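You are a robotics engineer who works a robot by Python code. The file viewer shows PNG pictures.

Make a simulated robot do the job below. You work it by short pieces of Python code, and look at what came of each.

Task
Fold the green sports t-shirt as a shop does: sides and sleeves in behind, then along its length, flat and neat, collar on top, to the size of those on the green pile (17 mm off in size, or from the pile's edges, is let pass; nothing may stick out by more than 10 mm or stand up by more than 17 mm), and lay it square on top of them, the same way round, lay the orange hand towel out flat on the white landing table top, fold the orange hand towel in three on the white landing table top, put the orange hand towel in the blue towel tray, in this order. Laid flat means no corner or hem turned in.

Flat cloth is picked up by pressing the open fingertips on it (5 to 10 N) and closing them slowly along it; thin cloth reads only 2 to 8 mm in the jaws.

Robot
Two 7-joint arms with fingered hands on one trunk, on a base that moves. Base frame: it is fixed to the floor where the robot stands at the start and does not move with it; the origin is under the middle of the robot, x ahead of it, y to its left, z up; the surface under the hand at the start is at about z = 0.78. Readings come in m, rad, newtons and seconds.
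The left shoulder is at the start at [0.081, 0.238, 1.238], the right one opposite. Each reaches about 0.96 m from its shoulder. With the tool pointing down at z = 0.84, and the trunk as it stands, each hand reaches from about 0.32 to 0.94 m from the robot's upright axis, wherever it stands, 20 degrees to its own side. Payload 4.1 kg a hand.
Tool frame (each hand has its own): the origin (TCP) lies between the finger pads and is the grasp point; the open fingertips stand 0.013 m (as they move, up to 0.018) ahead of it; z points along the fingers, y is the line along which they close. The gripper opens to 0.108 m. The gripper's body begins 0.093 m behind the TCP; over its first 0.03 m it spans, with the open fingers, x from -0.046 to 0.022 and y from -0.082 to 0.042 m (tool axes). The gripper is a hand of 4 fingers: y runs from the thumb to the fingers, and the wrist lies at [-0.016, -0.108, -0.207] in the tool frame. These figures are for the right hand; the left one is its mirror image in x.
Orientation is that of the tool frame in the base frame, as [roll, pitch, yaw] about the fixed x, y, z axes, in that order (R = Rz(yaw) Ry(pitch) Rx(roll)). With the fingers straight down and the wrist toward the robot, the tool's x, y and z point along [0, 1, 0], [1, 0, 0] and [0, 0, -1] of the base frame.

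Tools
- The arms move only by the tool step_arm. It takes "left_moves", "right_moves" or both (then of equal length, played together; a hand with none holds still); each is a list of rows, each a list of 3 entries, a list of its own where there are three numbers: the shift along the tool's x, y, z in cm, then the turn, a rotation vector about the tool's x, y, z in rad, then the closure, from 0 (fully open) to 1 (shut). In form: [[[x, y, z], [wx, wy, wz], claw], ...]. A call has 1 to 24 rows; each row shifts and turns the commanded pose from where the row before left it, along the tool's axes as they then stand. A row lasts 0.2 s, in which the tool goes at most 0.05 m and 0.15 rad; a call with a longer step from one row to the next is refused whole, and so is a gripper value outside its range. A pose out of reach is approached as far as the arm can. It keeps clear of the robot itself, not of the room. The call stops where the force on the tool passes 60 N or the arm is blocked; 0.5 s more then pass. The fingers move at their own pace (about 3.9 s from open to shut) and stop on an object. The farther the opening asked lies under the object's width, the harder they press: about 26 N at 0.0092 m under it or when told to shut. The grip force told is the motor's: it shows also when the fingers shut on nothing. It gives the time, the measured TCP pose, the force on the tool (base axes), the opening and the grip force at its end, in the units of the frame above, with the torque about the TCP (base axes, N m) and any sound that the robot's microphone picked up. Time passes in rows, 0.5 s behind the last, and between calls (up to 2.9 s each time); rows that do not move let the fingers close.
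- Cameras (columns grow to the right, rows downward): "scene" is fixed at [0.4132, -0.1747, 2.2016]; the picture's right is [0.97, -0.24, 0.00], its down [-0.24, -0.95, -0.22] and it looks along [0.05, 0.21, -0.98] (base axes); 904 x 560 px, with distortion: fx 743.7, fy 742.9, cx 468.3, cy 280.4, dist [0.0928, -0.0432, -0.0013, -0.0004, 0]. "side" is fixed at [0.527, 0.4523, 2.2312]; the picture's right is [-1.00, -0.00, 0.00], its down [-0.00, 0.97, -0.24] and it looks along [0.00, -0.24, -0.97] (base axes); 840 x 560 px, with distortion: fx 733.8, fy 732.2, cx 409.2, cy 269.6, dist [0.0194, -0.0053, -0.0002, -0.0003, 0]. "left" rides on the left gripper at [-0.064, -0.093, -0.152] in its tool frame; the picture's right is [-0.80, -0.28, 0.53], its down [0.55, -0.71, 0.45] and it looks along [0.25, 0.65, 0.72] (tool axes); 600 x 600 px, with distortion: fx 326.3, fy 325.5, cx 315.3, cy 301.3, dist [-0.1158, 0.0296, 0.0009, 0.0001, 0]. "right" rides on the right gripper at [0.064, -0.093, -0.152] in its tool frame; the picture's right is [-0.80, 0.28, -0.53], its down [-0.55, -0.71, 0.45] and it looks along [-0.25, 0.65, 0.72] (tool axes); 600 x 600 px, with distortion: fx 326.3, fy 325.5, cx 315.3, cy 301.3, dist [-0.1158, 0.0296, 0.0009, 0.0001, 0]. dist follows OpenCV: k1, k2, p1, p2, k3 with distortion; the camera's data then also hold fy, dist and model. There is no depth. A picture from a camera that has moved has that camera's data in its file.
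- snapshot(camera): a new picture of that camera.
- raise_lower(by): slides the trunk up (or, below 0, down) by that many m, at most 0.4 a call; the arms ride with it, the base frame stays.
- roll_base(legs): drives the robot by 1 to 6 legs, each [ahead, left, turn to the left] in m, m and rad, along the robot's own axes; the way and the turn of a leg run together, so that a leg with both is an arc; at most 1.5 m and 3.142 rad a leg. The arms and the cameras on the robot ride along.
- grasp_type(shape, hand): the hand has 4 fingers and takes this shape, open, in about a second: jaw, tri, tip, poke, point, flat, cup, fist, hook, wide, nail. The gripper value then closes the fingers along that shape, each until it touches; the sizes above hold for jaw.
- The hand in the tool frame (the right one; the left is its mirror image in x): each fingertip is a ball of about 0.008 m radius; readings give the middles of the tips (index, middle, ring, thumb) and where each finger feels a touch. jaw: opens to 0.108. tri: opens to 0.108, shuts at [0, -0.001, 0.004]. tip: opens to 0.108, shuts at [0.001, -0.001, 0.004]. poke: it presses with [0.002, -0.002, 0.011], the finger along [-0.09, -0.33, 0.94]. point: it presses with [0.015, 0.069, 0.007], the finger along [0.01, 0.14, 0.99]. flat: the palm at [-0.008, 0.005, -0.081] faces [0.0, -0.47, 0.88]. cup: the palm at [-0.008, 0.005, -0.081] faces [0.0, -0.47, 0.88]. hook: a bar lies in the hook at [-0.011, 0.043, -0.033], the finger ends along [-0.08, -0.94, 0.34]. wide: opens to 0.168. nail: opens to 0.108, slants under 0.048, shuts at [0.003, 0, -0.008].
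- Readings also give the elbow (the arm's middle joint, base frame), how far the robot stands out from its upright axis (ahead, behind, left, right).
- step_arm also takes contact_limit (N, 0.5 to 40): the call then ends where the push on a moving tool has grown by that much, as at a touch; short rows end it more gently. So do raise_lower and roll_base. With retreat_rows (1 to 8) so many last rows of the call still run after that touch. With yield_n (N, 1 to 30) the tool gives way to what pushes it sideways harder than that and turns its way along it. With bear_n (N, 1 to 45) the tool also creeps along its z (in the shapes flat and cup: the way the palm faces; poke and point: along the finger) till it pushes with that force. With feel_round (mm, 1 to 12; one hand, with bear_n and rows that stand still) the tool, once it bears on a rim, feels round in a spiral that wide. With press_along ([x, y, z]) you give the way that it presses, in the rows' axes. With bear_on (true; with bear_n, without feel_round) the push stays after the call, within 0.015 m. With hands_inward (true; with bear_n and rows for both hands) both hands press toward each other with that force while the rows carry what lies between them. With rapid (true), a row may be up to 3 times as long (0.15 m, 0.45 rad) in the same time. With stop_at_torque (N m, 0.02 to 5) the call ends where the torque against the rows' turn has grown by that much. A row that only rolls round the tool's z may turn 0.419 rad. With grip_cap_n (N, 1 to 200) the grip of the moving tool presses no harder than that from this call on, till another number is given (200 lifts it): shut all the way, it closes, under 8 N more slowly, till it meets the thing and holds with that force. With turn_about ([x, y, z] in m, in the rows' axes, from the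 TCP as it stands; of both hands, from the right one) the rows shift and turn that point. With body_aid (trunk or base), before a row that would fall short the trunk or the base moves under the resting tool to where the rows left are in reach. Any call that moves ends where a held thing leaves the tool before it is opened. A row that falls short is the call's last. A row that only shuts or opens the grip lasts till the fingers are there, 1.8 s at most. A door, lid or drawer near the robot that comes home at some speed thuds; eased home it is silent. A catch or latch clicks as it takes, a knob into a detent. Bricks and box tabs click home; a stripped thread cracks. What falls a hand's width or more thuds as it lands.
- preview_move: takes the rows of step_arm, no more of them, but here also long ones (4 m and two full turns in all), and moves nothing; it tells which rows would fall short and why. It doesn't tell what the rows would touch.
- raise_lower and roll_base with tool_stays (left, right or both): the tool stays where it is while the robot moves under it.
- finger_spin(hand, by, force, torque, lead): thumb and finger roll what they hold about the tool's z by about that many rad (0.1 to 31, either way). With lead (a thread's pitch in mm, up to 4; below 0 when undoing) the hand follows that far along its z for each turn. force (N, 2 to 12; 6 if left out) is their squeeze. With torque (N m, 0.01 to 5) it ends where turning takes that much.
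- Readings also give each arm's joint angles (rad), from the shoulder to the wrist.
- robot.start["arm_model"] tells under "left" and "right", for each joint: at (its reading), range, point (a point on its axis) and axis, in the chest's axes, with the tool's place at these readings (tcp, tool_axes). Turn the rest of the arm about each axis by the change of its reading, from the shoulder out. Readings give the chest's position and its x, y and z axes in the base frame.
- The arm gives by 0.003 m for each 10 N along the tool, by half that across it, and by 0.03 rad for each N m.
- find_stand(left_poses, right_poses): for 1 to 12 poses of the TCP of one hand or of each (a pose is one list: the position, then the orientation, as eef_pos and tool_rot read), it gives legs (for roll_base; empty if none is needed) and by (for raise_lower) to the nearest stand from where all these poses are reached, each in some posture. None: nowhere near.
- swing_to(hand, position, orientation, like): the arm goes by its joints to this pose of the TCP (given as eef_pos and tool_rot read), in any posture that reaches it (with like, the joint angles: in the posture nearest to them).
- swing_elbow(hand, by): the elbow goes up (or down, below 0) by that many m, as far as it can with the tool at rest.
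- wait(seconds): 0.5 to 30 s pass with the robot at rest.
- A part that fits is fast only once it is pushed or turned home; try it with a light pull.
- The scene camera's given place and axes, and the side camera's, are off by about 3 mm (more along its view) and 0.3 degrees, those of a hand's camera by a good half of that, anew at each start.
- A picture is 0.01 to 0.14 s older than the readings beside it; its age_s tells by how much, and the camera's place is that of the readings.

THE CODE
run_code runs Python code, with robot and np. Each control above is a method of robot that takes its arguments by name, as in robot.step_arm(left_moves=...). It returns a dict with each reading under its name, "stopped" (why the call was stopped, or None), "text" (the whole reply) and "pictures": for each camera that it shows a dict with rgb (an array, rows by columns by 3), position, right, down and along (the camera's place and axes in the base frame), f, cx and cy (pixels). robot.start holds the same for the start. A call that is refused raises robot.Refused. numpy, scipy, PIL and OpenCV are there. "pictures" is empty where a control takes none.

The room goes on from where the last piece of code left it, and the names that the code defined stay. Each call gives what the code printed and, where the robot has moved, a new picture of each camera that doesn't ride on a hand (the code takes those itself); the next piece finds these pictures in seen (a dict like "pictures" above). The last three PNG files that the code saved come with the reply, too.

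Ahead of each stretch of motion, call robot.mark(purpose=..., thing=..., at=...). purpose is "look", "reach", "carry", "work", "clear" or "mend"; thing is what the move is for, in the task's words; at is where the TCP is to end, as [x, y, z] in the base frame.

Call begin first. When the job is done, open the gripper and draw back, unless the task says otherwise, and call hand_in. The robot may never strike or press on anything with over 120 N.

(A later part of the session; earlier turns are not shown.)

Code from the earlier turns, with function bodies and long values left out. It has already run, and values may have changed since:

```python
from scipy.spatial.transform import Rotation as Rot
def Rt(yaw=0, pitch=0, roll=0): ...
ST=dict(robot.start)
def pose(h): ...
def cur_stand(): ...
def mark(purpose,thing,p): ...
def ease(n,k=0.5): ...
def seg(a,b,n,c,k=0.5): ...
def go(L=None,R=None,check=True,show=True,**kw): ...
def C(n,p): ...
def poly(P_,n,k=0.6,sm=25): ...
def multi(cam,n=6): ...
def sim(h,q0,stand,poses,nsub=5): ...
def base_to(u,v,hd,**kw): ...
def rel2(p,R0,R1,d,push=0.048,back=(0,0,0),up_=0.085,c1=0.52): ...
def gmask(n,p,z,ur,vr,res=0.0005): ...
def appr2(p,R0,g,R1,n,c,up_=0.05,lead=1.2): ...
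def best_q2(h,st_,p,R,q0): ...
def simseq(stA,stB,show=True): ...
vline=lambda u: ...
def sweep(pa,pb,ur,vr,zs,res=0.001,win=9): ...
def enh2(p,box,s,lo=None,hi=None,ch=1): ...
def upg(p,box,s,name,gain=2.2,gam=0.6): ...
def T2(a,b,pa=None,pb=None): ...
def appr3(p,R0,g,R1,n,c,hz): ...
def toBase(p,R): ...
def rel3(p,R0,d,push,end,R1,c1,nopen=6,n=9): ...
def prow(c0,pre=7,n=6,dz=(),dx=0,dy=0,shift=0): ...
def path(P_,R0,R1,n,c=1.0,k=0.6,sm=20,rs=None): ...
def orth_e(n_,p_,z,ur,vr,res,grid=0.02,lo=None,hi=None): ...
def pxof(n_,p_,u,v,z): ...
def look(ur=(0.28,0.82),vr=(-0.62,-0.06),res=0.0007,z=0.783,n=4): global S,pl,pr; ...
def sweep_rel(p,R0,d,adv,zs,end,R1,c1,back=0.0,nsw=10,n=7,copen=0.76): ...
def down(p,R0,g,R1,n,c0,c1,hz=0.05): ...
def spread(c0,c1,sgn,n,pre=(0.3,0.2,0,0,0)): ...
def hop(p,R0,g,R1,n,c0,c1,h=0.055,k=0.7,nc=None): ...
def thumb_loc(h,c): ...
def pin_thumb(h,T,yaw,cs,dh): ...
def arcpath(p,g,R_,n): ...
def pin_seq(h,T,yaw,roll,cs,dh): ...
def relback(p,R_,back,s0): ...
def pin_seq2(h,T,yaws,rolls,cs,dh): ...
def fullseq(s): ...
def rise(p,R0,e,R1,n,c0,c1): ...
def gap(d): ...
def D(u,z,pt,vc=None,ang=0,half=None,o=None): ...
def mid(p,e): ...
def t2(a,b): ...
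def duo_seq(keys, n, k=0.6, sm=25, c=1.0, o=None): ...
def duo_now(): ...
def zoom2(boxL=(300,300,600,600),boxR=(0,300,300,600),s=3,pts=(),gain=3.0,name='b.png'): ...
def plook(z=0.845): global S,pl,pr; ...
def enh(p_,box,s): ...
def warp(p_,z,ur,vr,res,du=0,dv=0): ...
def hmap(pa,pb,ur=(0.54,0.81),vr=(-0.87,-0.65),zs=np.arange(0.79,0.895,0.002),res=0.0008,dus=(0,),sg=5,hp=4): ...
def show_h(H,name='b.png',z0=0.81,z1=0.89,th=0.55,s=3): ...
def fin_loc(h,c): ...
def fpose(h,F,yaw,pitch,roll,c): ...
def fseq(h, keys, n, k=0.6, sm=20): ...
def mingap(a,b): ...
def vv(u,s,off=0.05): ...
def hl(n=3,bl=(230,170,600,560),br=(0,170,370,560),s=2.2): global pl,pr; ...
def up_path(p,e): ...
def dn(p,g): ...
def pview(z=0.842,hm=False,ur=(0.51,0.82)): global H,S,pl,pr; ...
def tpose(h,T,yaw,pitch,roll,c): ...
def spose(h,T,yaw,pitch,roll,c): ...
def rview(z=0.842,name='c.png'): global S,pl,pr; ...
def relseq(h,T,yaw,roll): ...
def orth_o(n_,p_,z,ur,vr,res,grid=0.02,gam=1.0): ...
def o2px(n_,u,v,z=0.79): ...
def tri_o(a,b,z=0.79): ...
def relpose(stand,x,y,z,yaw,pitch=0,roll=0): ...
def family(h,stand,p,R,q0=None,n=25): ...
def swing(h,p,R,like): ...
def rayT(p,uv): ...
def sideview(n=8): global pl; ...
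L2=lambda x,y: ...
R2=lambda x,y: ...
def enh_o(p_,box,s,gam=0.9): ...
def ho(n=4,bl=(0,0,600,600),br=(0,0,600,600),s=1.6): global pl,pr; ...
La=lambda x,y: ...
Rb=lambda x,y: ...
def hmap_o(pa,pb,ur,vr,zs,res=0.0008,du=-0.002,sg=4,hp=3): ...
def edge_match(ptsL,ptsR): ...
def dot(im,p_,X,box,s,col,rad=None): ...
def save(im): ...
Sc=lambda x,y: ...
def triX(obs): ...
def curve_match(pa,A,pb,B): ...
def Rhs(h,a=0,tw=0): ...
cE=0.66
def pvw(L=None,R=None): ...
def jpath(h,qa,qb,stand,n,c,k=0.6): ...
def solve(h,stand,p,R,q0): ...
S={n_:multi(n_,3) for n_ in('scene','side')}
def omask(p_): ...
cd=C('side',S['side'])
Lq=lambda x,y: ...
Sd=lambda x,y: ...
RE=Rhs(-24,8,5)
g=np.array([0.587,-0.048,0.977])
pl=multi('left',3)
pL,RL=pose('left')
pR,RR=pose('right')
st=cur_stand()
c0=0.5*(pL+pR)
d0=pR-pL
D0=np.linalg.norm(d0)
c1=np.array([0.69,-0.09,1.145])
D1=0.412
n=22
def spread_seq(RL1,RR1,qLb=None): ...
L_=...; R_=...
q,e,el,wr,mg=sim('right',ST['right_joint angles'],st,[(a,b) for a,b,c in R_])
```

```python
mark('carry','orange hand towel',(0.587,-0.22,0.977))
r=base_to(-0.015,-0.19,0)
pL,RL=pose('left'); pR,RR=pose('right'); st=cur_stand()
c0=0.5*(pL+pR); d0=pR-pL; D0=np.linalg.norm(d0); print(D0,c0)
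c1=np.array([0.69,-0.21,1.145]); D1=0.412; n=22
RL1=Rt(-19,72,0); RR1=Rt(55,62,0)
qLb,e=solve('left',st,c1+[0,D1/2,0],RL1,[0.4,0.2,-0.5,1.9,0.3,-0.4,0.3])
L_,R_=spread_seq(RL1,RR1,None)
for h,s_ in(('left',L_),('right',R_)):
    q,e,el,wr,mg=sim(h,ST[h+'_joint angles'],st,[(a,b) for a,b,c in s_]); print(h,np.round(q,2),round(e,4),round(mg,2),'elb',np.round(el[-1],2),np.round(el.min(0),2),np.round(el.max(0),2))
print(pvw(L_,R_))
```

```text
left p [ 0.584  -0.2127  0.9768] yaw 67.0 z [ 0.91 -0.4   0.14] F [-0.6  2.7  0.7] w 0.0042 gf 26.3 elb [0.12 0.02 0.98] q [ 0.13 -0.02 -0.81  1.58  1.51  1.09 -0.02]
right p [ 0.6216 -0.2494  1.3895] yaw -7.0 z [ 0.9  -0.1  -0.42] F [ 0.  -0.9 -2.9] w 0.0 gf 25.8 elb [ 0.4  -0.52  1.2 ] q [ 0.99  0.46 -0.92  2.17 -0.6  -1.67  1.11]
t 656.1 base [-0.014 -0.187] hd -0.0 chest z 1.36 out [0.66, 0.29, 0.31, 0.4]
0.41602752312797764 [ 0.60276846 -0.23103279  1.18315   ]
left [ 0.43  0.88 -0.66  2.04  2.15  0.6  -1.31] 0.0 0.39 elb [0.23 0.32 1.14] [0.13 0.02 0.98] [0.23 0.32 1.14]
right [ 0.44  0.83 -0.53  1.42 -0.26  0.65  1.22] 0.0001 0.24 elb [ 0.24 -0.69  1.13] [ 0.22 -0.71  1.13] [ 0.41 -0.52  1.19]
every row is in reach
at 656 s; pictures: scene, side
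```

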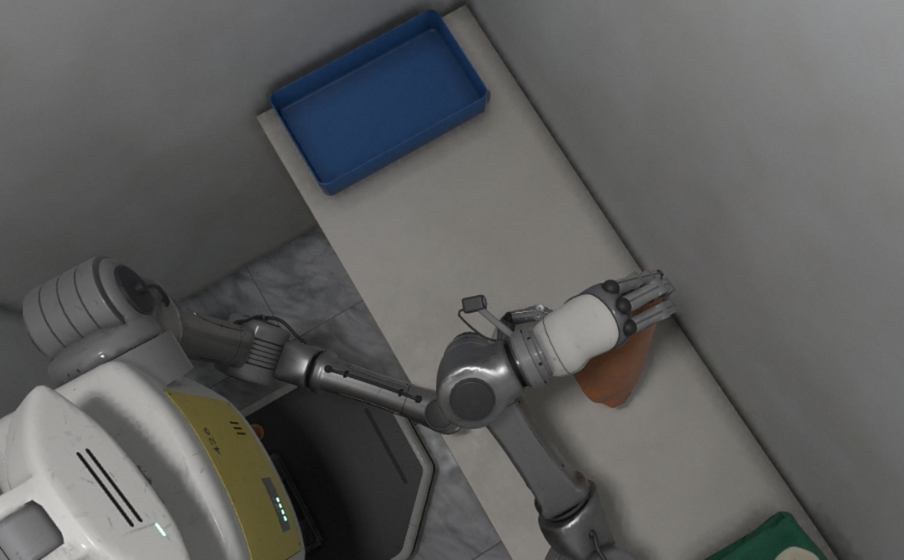

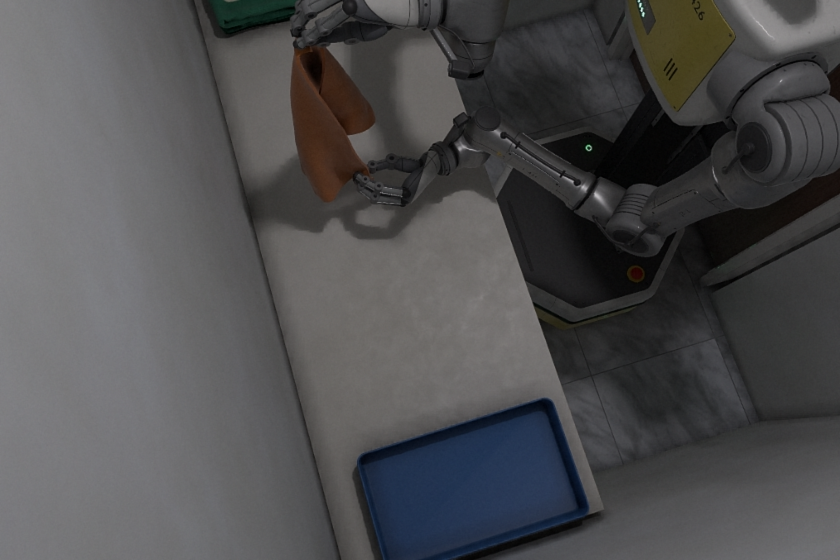

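```python
mark('work','orange hand towel',L_[-1][0])
r=go(L=L_,R=R_)
ho(n=2,s=1.5)
```

```text
left p [ 0.6904 -0.0028  1.1441] yaw -18.5 z [ 0.9  -0.31 -0.31] F [-0.2 -0.1 -2.7] w 0.0 gf 25.8 elb [0.22 0.32 1.14] q [ 0.42  0.87 -0.65  2.03  2.12  0.59 -1.31]
right p [ 0.6902 -0.4156  1.145 ] yaw 54.7 z [ 0.5   0.72 -0.47] F [-2.1 -0.7 -1.9] w 0.0 gf 25.6 elb [ 0.24 -0.68  1.13] q [ 0.45  0.82 -0.52  1.4  -0.29  0.66  1.24]
t 662.2 base [-0.014 -0.187] hd -0.0 chest z 1.3597 out [0.74, 0.29, 0.59, 0.58]
{"left joints allow a turn about the tool's z of": [5.76, -2.443], "right joints allow a turn about the tool's z of": [3.316, -6.283]}
at 663 s; pictures: scene, side, a.png
```

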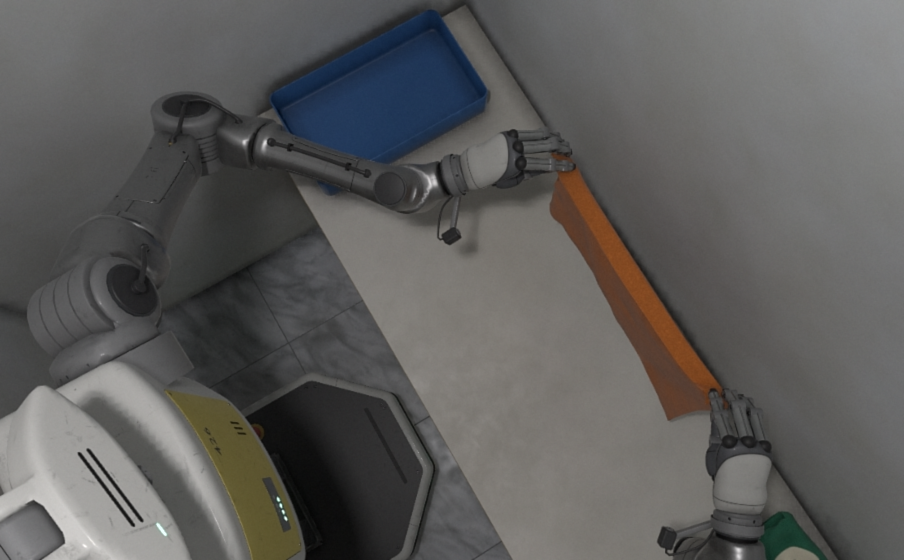

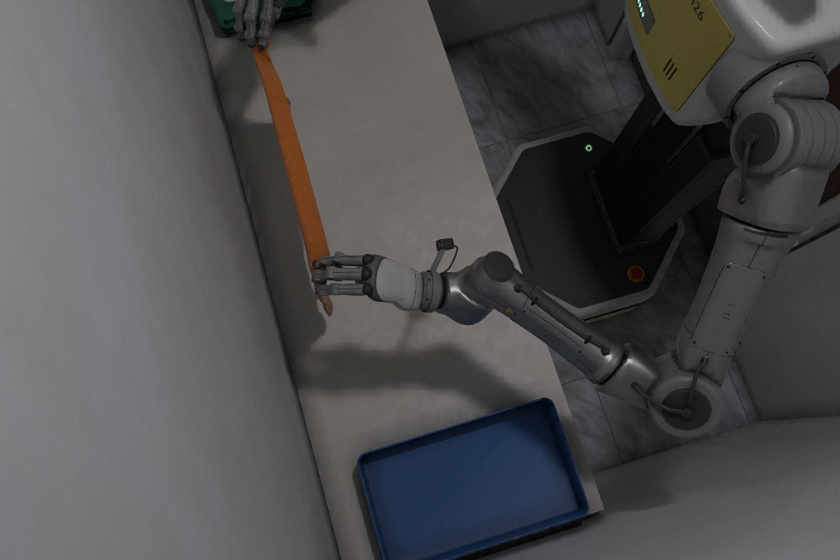

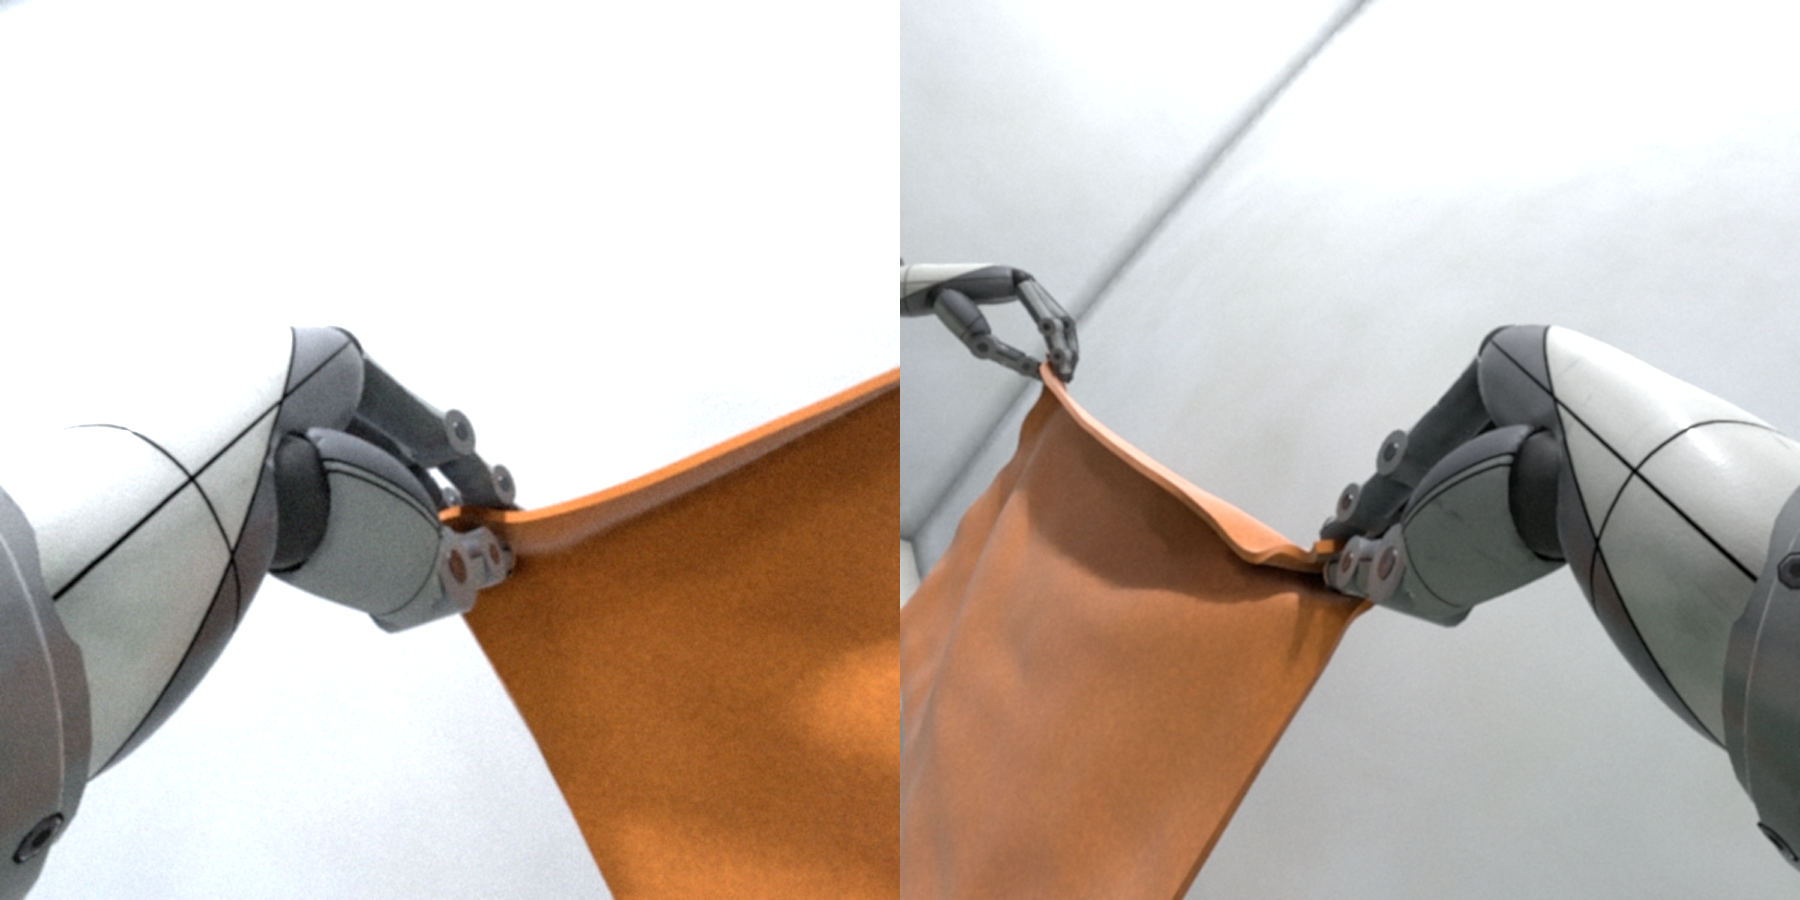

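```python
S={n_:multi(n_,3) for n_ in('scene','side')}; cs,cd=C('scene',S['scene']),C('side',S['side'])
print(save(np.hstack([enh_o(S['scene'],(530,140,740,440),4),enh_o(S['side'],(230,30,370,330),4)])))
```

```text
p007.png
at 663 s; pictures: p007.png
```

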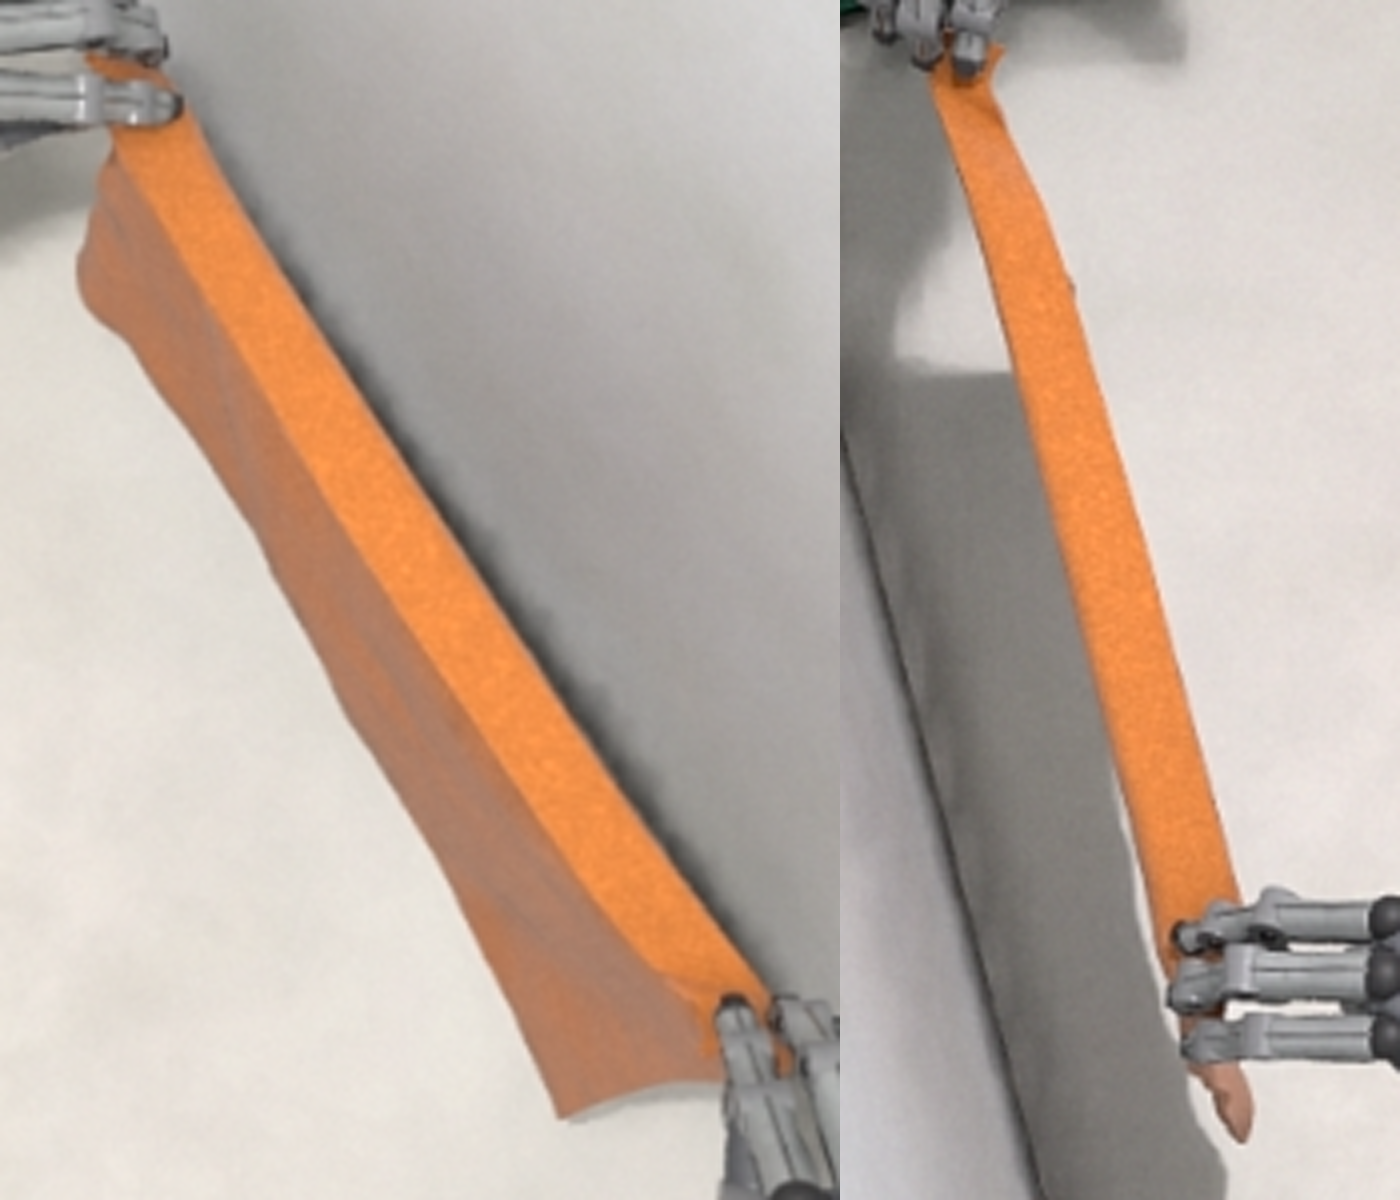

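```python
print(triX([(cs,(669.6,419.5)),(cd,(288.0,101.5))]))
for a in ((549.5,207),(553,217),(555,183)): print(triX([(cs,a),(cd,(330.5,315))]))
pL,RL=pose('left'); pR,RR=pose('right')
o,d=rayT(cd,(330.5,315)); print([np.round(o+d*(z-o[2])/d[2],3) for z in (0.85,0.87,0.89,0.92)])
```

```text
(array([ 0.677 , -0.4326,  0.8825]), [array([-0.2,  0. ]), array([-0.1, -0.1])])
(array([0.7077, 0.0069, 0.8661]), [array([-0., -0.]), array([-0., -0.])])
(array([ 0.7121, -0.003 ,  0.8228]), [array([-1.3,  0.1]), array([-1.2, -0.3])])
(array([0.7088, 0.0222, 0.9574]), [array([-3.9,  0.4]), array([-3.8, -0.9])])
[array([0.708, 0.004, 0.85 ]), array([0.707, 0.008, 0.87 ]), array([0.706, 0.012, 0.89 ]), array([0.705, 0.018, 0.92 ])]
at 663 s; pictures: none, as the robot has not moved
```

```python
pL,RL=pose('left'); pR,RR=pose('right'); st=cur_stand()
K=np.array([(0.690,1.145,72,62),(0.716,1.10,72,62),(0.712,1.065,71,62),(0.68,1.03,68,60),(0.60,0.94,61,56),(0.51,0.855,52,50),(0.436,0.804,46,46)])
Q=poly(np.c_[K[:,0],np.zeros(len(K)),K[:,1],K[:,2],K[:,3]],24,0.5,14)
L_=[];R_=[]
for i,q in enumerate(Q):
    a=(i+1)/24; hw=0.2064+0.0015*a
    L_.append((np.array([q[0],-0.2092+hw,q[2]]),Rt(-19,q[3],0),1.0)); R_.append((np.array([q[0],-0.2092-hw,q[2]]),Rt(55+5*a,q[4],0),1.0))
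for h,s_ in(('left',L_),('right',R_)):
    q,e,el,wr,mg=sim(h,ST[h+'_joint angles'],st,[(a,b) for a,b,c in s_]); print(h,np.round(q,2),round(e,4),round(mg,2),'elb',np.round(el[-1],2),np.round(el.min(0),2),np.round(el.max(0),2))
print(pvw(L_,R_)); print(np.round(Q[:,[0,2]] if isinstance(Q,np.ndarray) else np.array(Q)[:,[0,2]],3).tolist())
```

```text
left [-0.12  0.76 -0.91  1.93  1.68  0.62 -1.18] 0.0001 0.49 elb [0.04 0.3  1.06] [0.04 0.28 1.06] [0.23 0.32 1.13]
right [-0.08  0.69 -0.61  1.3  -0.43  0.86  0.78] 0.0 1.07 elb [ 0.06 -0.66  1.05] [ 0.06 -0.68  1.05] [ 0.26 -0.65  1.13]
every row is in reach
[[0.695, 1.136], [0.702, 1.125], [0.709, 1.112], [0.714, 1.096], [0.713, 1.078], [0.706, 1.06], [0.693, 1.044], [0.678, 1.027], [0.662, 1.01], [0.646, 0.992], [0.63, 0.973], [0.613, 0.955], [0.596, 0.936], [0.578, 0.919], [0.561, 0.903], [0.544, 0.887], [0.527, 0.871], [0.512, 0.857], [0.496, 0.845], [0.481, 0.835], [0.467, 0.826], [0.455, 0.817], [0.445, 0.81], [0.436, 0.804]]
at 663 s; pictures: scene, side
```

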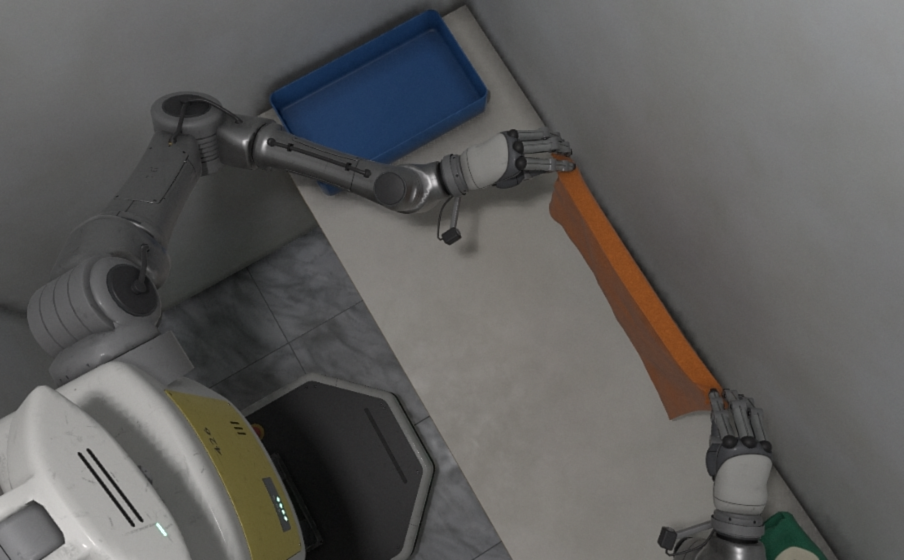

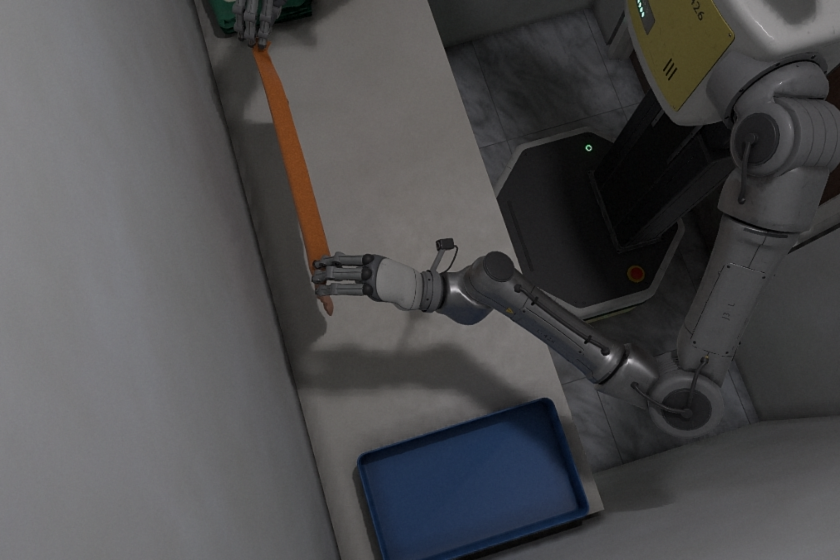

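```python
mark('work','orange hand towel',L_[-1][0])
r=go(L=L_,R=R_)
def tview(z=0.784,ur=(0.36,0.78),vr=(-0.50,0.08),res=0.0006,n=4):
    global S
    S={n_:multi(n_,n) for n_ in('scene','side')}
    return save(np.hstack([orth_o(n_,S[n_],z,ur,vr,res) for n_ in('scene','side')]))
tview(); ho(n=2,s=1.5)
```

```text
left p [ 0.4342 -0.0009  0.8048] yaw -19.3 z [ 0.68 -0.24 -0.7 ] F [-2.  -2.3  0.9] w 0.0 gf 26.1 elb [0.03 0.3  1.06] q [-0.11  0.76 -0.9   1.92  1.68  0.6  -1.18]
right p [ 0.4371 -0.4164  0.8047] yaw 60.4 z [ 0.36  0.63 -0.69] F [0.8 0.8 1.5] w 0.0 gf 26.3 elb [ 0.06 -0.65  1.05] q [-0.05  0.69 -0.63  1.27 -0.41  0.87  0.76]
t 668.6 base [-0.014 -0.187] hd -0.0 chest z 1.3596 out [0.49, 0.29, 0.57, 0.55]
{"left joints allow a turn about the tool's z of": [5.585, -2.618], "right joints allow a turn about the tool's z of": [3.84, -3.84]}
at 669 s; pictures: scene, side, p008.png, a.png
```

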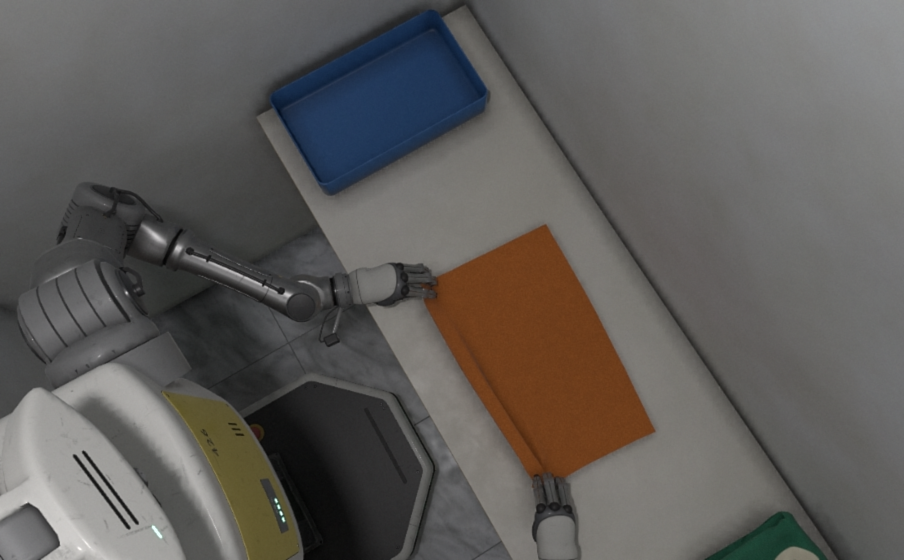

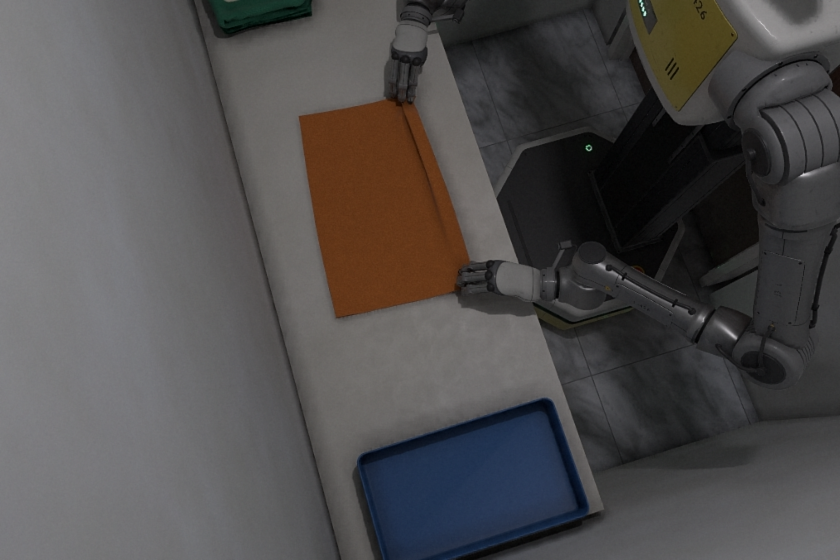

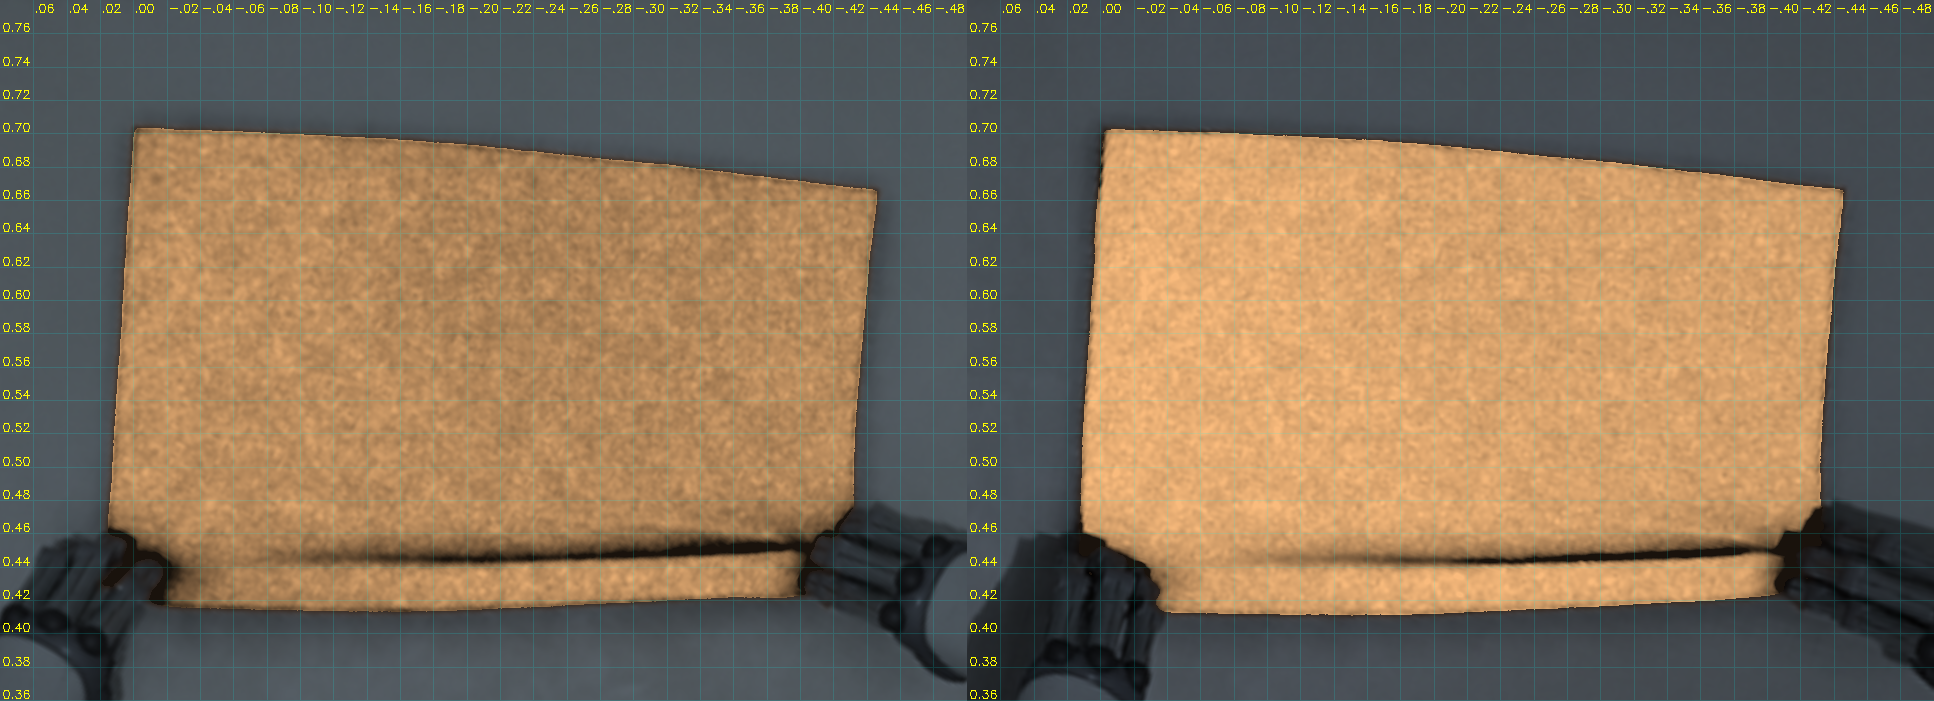

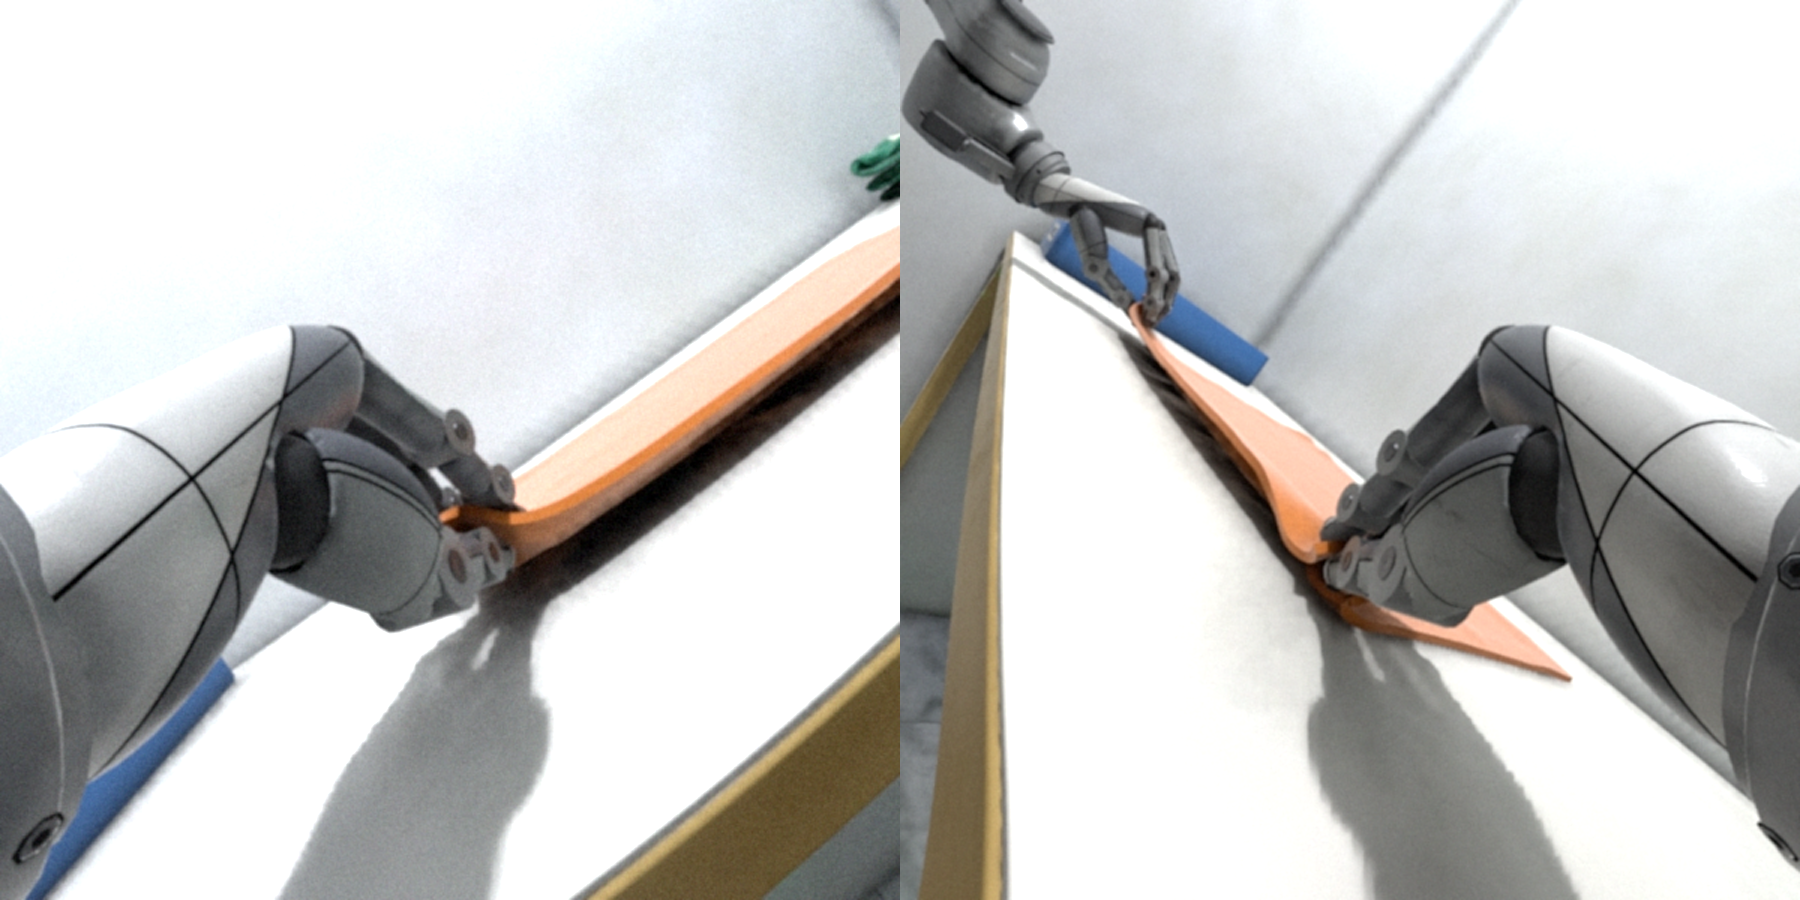

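```python
pL,RL=pose('left'); pR,RR=pose('right')
L_=seg((pL,RL),(np.array([0.427,0.0015,0.8035]),Rt(-21,46,0)),7,1.0); R_=seg((pR,RR),(np.array([0.385,-0.4125,0.8035]),Rt(62,46,0)),7,1.0)
mark('work','orange hand towel',R_[-1][0])
r=go(L=L_,R=R_)
tview(ur=(0.32,0.74)); ho(n=2,s=1.5)
```

```text
left p [0.4277 0.0021 0.8037] yaw -21.4 z [ 0.67 -0.26 -0.7 ] F [-2.  -2.8  1.4] w 0.0 gf 26.1 elb [0.03 0.3  1.07] q [-0.12  0.77 -0.92  1.92  1.63  0.59 -1.13]
right p [ 0.3859 -0.4122  0.8034] yaw 61.8 z [ 0.34  0.63 -0.69] F [1.9 0.1 2.5] w 0.0 gf 25.9 elb [ 0.02 -0.66  1.06] q [-0.16  0.7  -0.61  1.35 -0.45  0.88  0.74]
t 670.6 base [-0.014 -0.187] hd -0.0 chest z 1.3597 out [0.47, 0.29, 0.57, 0.55]
{"left joints allow a turn about the tool's z of": [5.585, -2.618], "right joints allow a turn about the tool's z of": [3.491, -3.84]}
at 671 s; pictures: scene, side, p009.png, a.png
```

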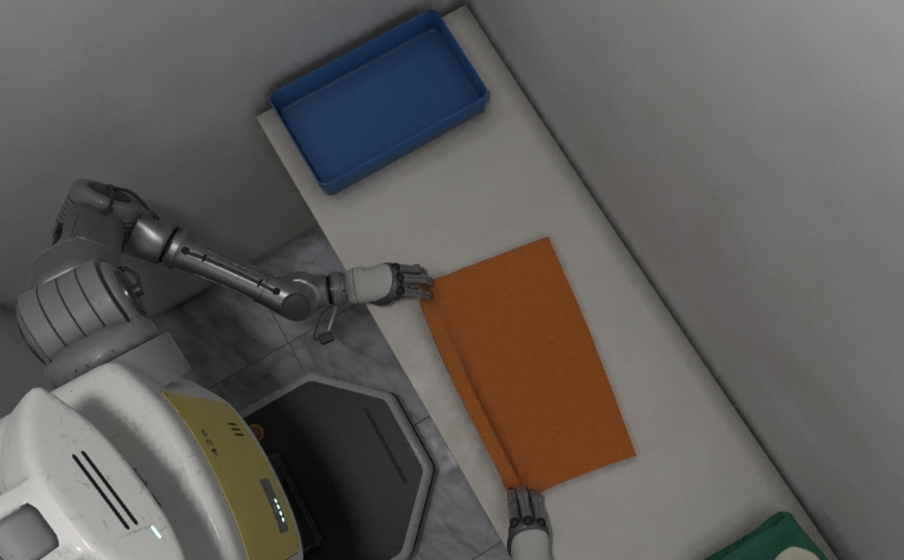

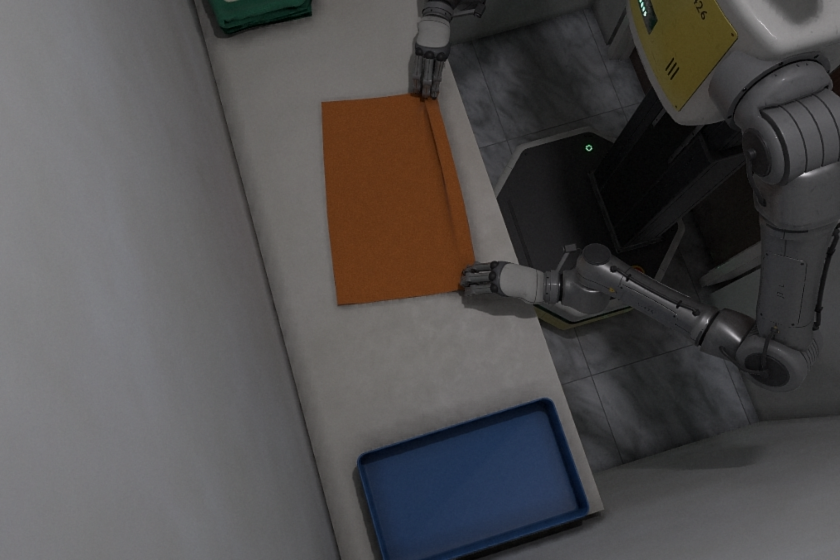

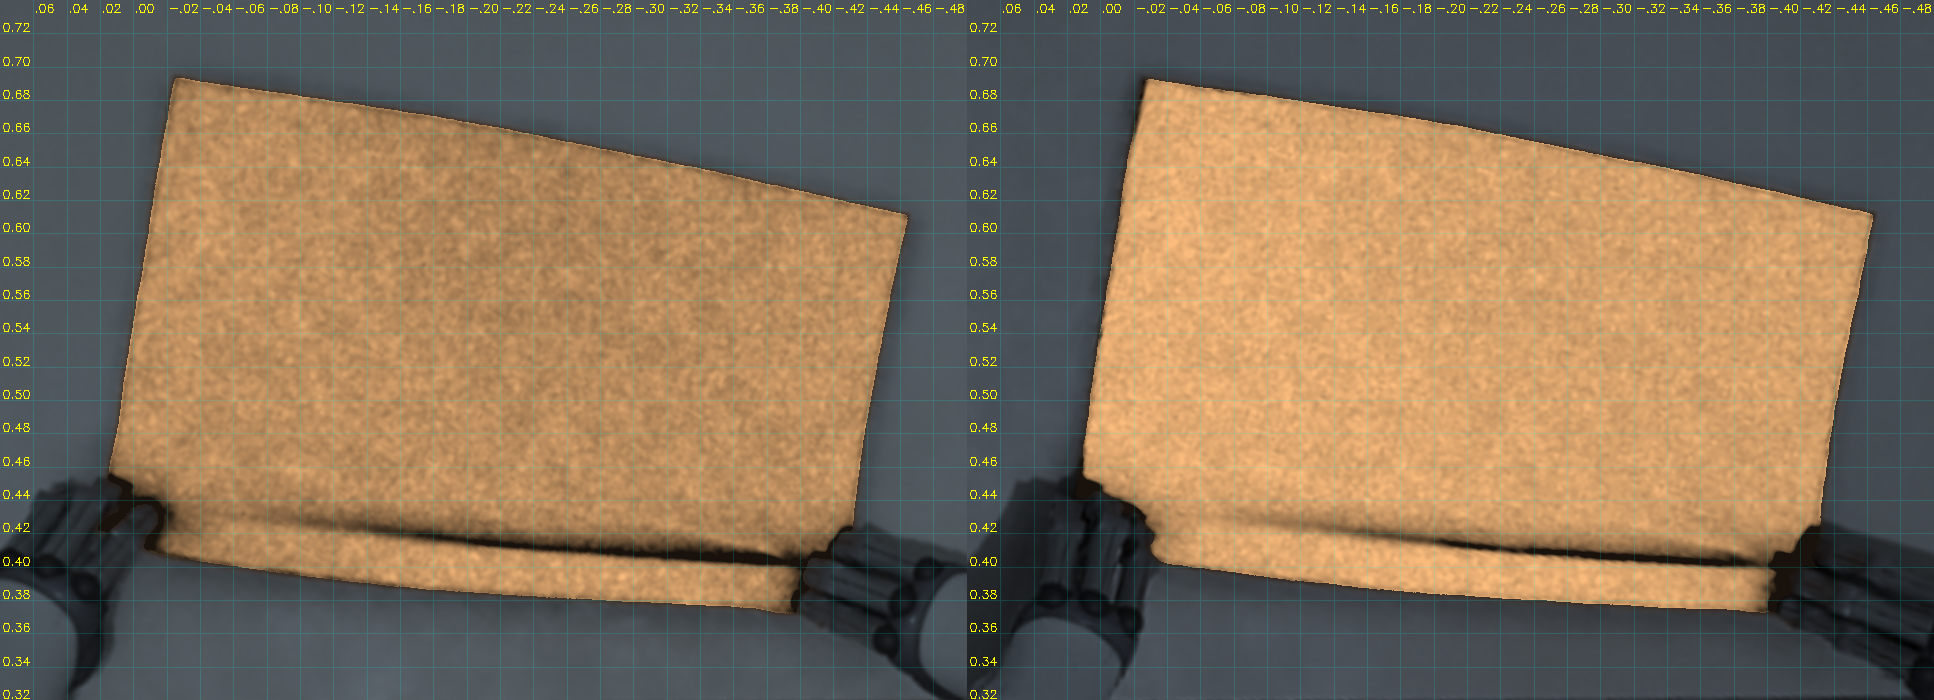

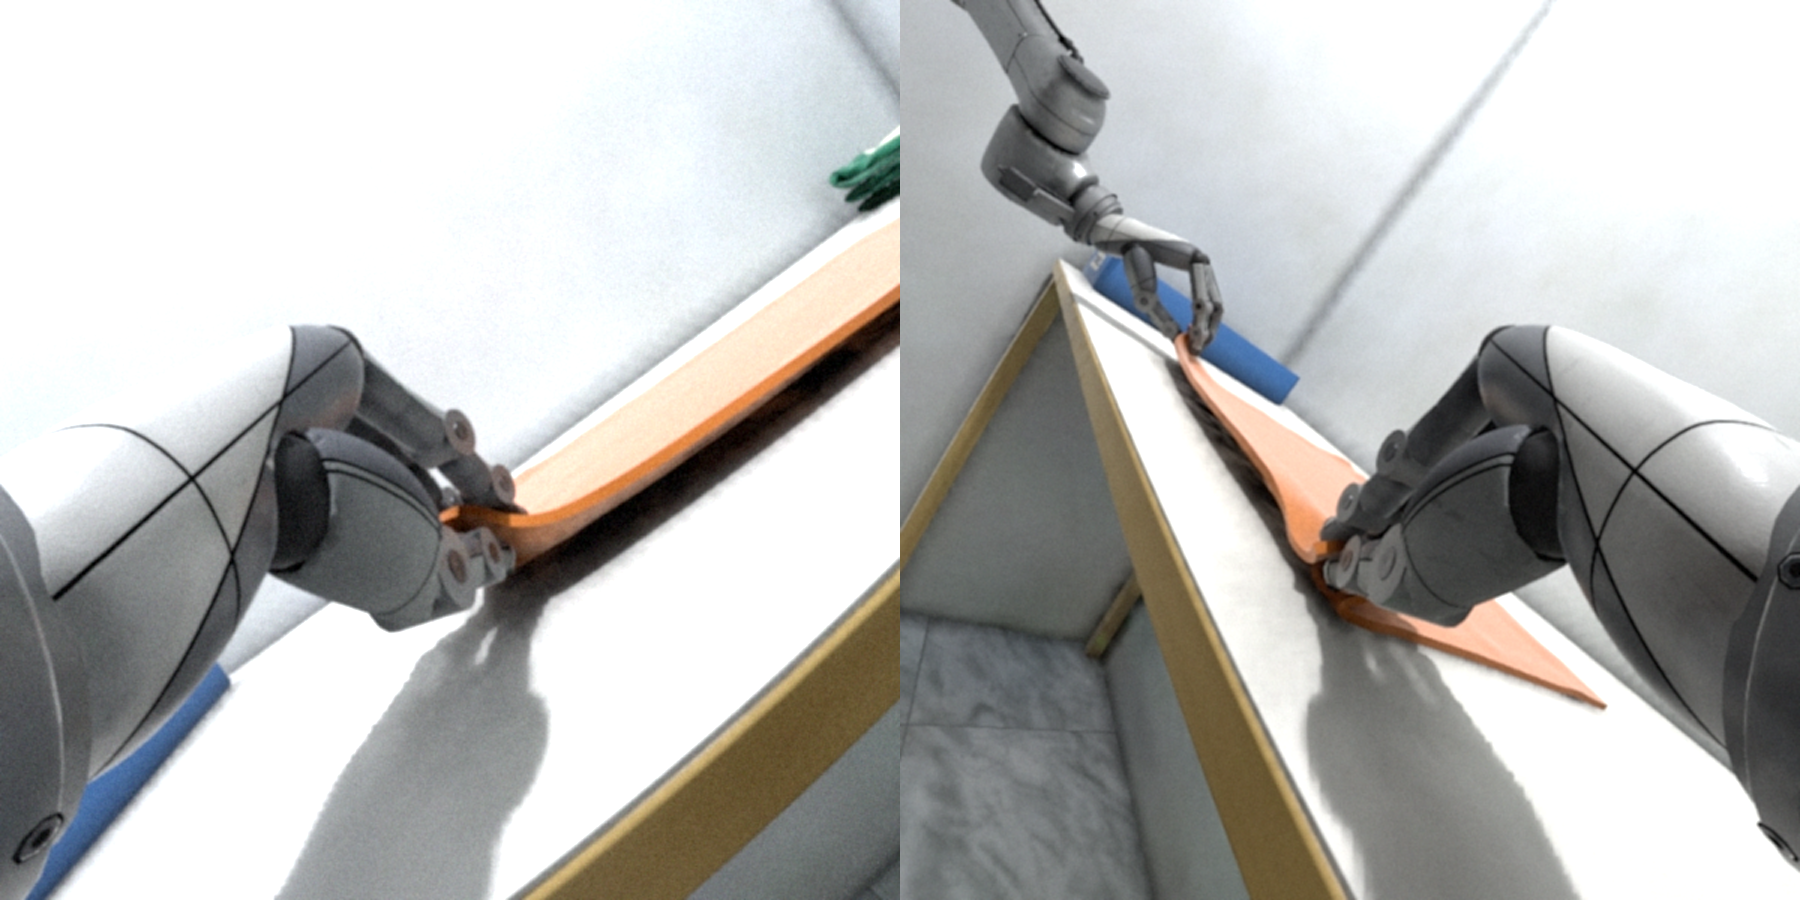

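```python
pL,RL=pose('left'); pR,RR=pose('right')
n=18
L_=path([pL,np.array([0.50,0.0,0.90]),np.array([0.62,0.0,1.02]),np.array([0.722,-0.002,1.10])],RL,Rt(-19,70,0),n,1.0,k=0.7)
R_=path([pR,np.array([0.47,-0.411,0.905]),np.array([0.615,-0.412,1.025]),np.array([0.738,-0.415,1.095])],RR,Rt(52,62,0),n,1.0,k=0.7)
print([round(float(np.linalg.norm(a[0]-b[0])),3) for a,b in zip(L_,R_)])
for h,s_ in(('left',L_),('right',R_)):
    q,e,el,wr,mg=sim(h,ST[h+'_joint angles'],st,[(a,b) for a,b,c in s_]); print(h,np.round(q,2),round(e,4),round(mg,2),'elb',np.round(el[-1],2),np.round(el.min(0),2),np.round(el.max(0),2))
mark('mend','orange hand towel',R_[-1][0])
r=go(L=L_,R=R_)
```

```text
[0.416, 0.416, 0.415, 0.414, 0.413, 0.412, 0.412, 0.412, 0.412, 0.412, 0.412, 0.412, 0.412, 0.413, 0.413, 0.413, 0.413, 0.413]
left [ 0.42  0.78 -0.65  1.88  2.02  0.49 -1.24] 0.0 0.43 elb [0.24 0.29 1.11] [0.04 0.29 1.07] [0.24 0.32 1.11]
right [ 0.52  0.7  -0.55  1.17 -0.26  0.72  1.13] 0.0 0.97 elb [ 0.27 -0.64  1.11] [ 0.02 -0.69  1.05] [ 0.27 -0.64  1.11]
left p [7.2230e-01 1.0000e-04 1.1003e+00] yaw -18.3 z [ 0.89 -0.3  -0.34] F [-2.  -1.1  0.6] w 0.0 gf 24.9 elb [0.23 0.29 1.12] q [ 0.42  0.78 -0.64  1.87  2.01  0.5  -1.23]
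right p [ 0.7391 -0.4138  1.0925] yaw 52.1 z [ 0.54  0.7  -0.47] F [-0.5 -0.3 -1.8] w 0.0 gf 26.2 elb [ 0.27 -0.64  1.12] q [ 0.54  0.7  -0.57  1.14 -0.23  0.74  1.11]
t 674.8 base [-0.014 -0.187] hd -0.0 chest z 1.3596 out [0.79, 0.29, 0.57, 0.54]
{"left joints allow a turn about the tool's z of": [5.76, -2.618], "right joints allow a turn about the tool's z of": [3.665, -4.712]}
at 675 s; pictures: scene, side
```

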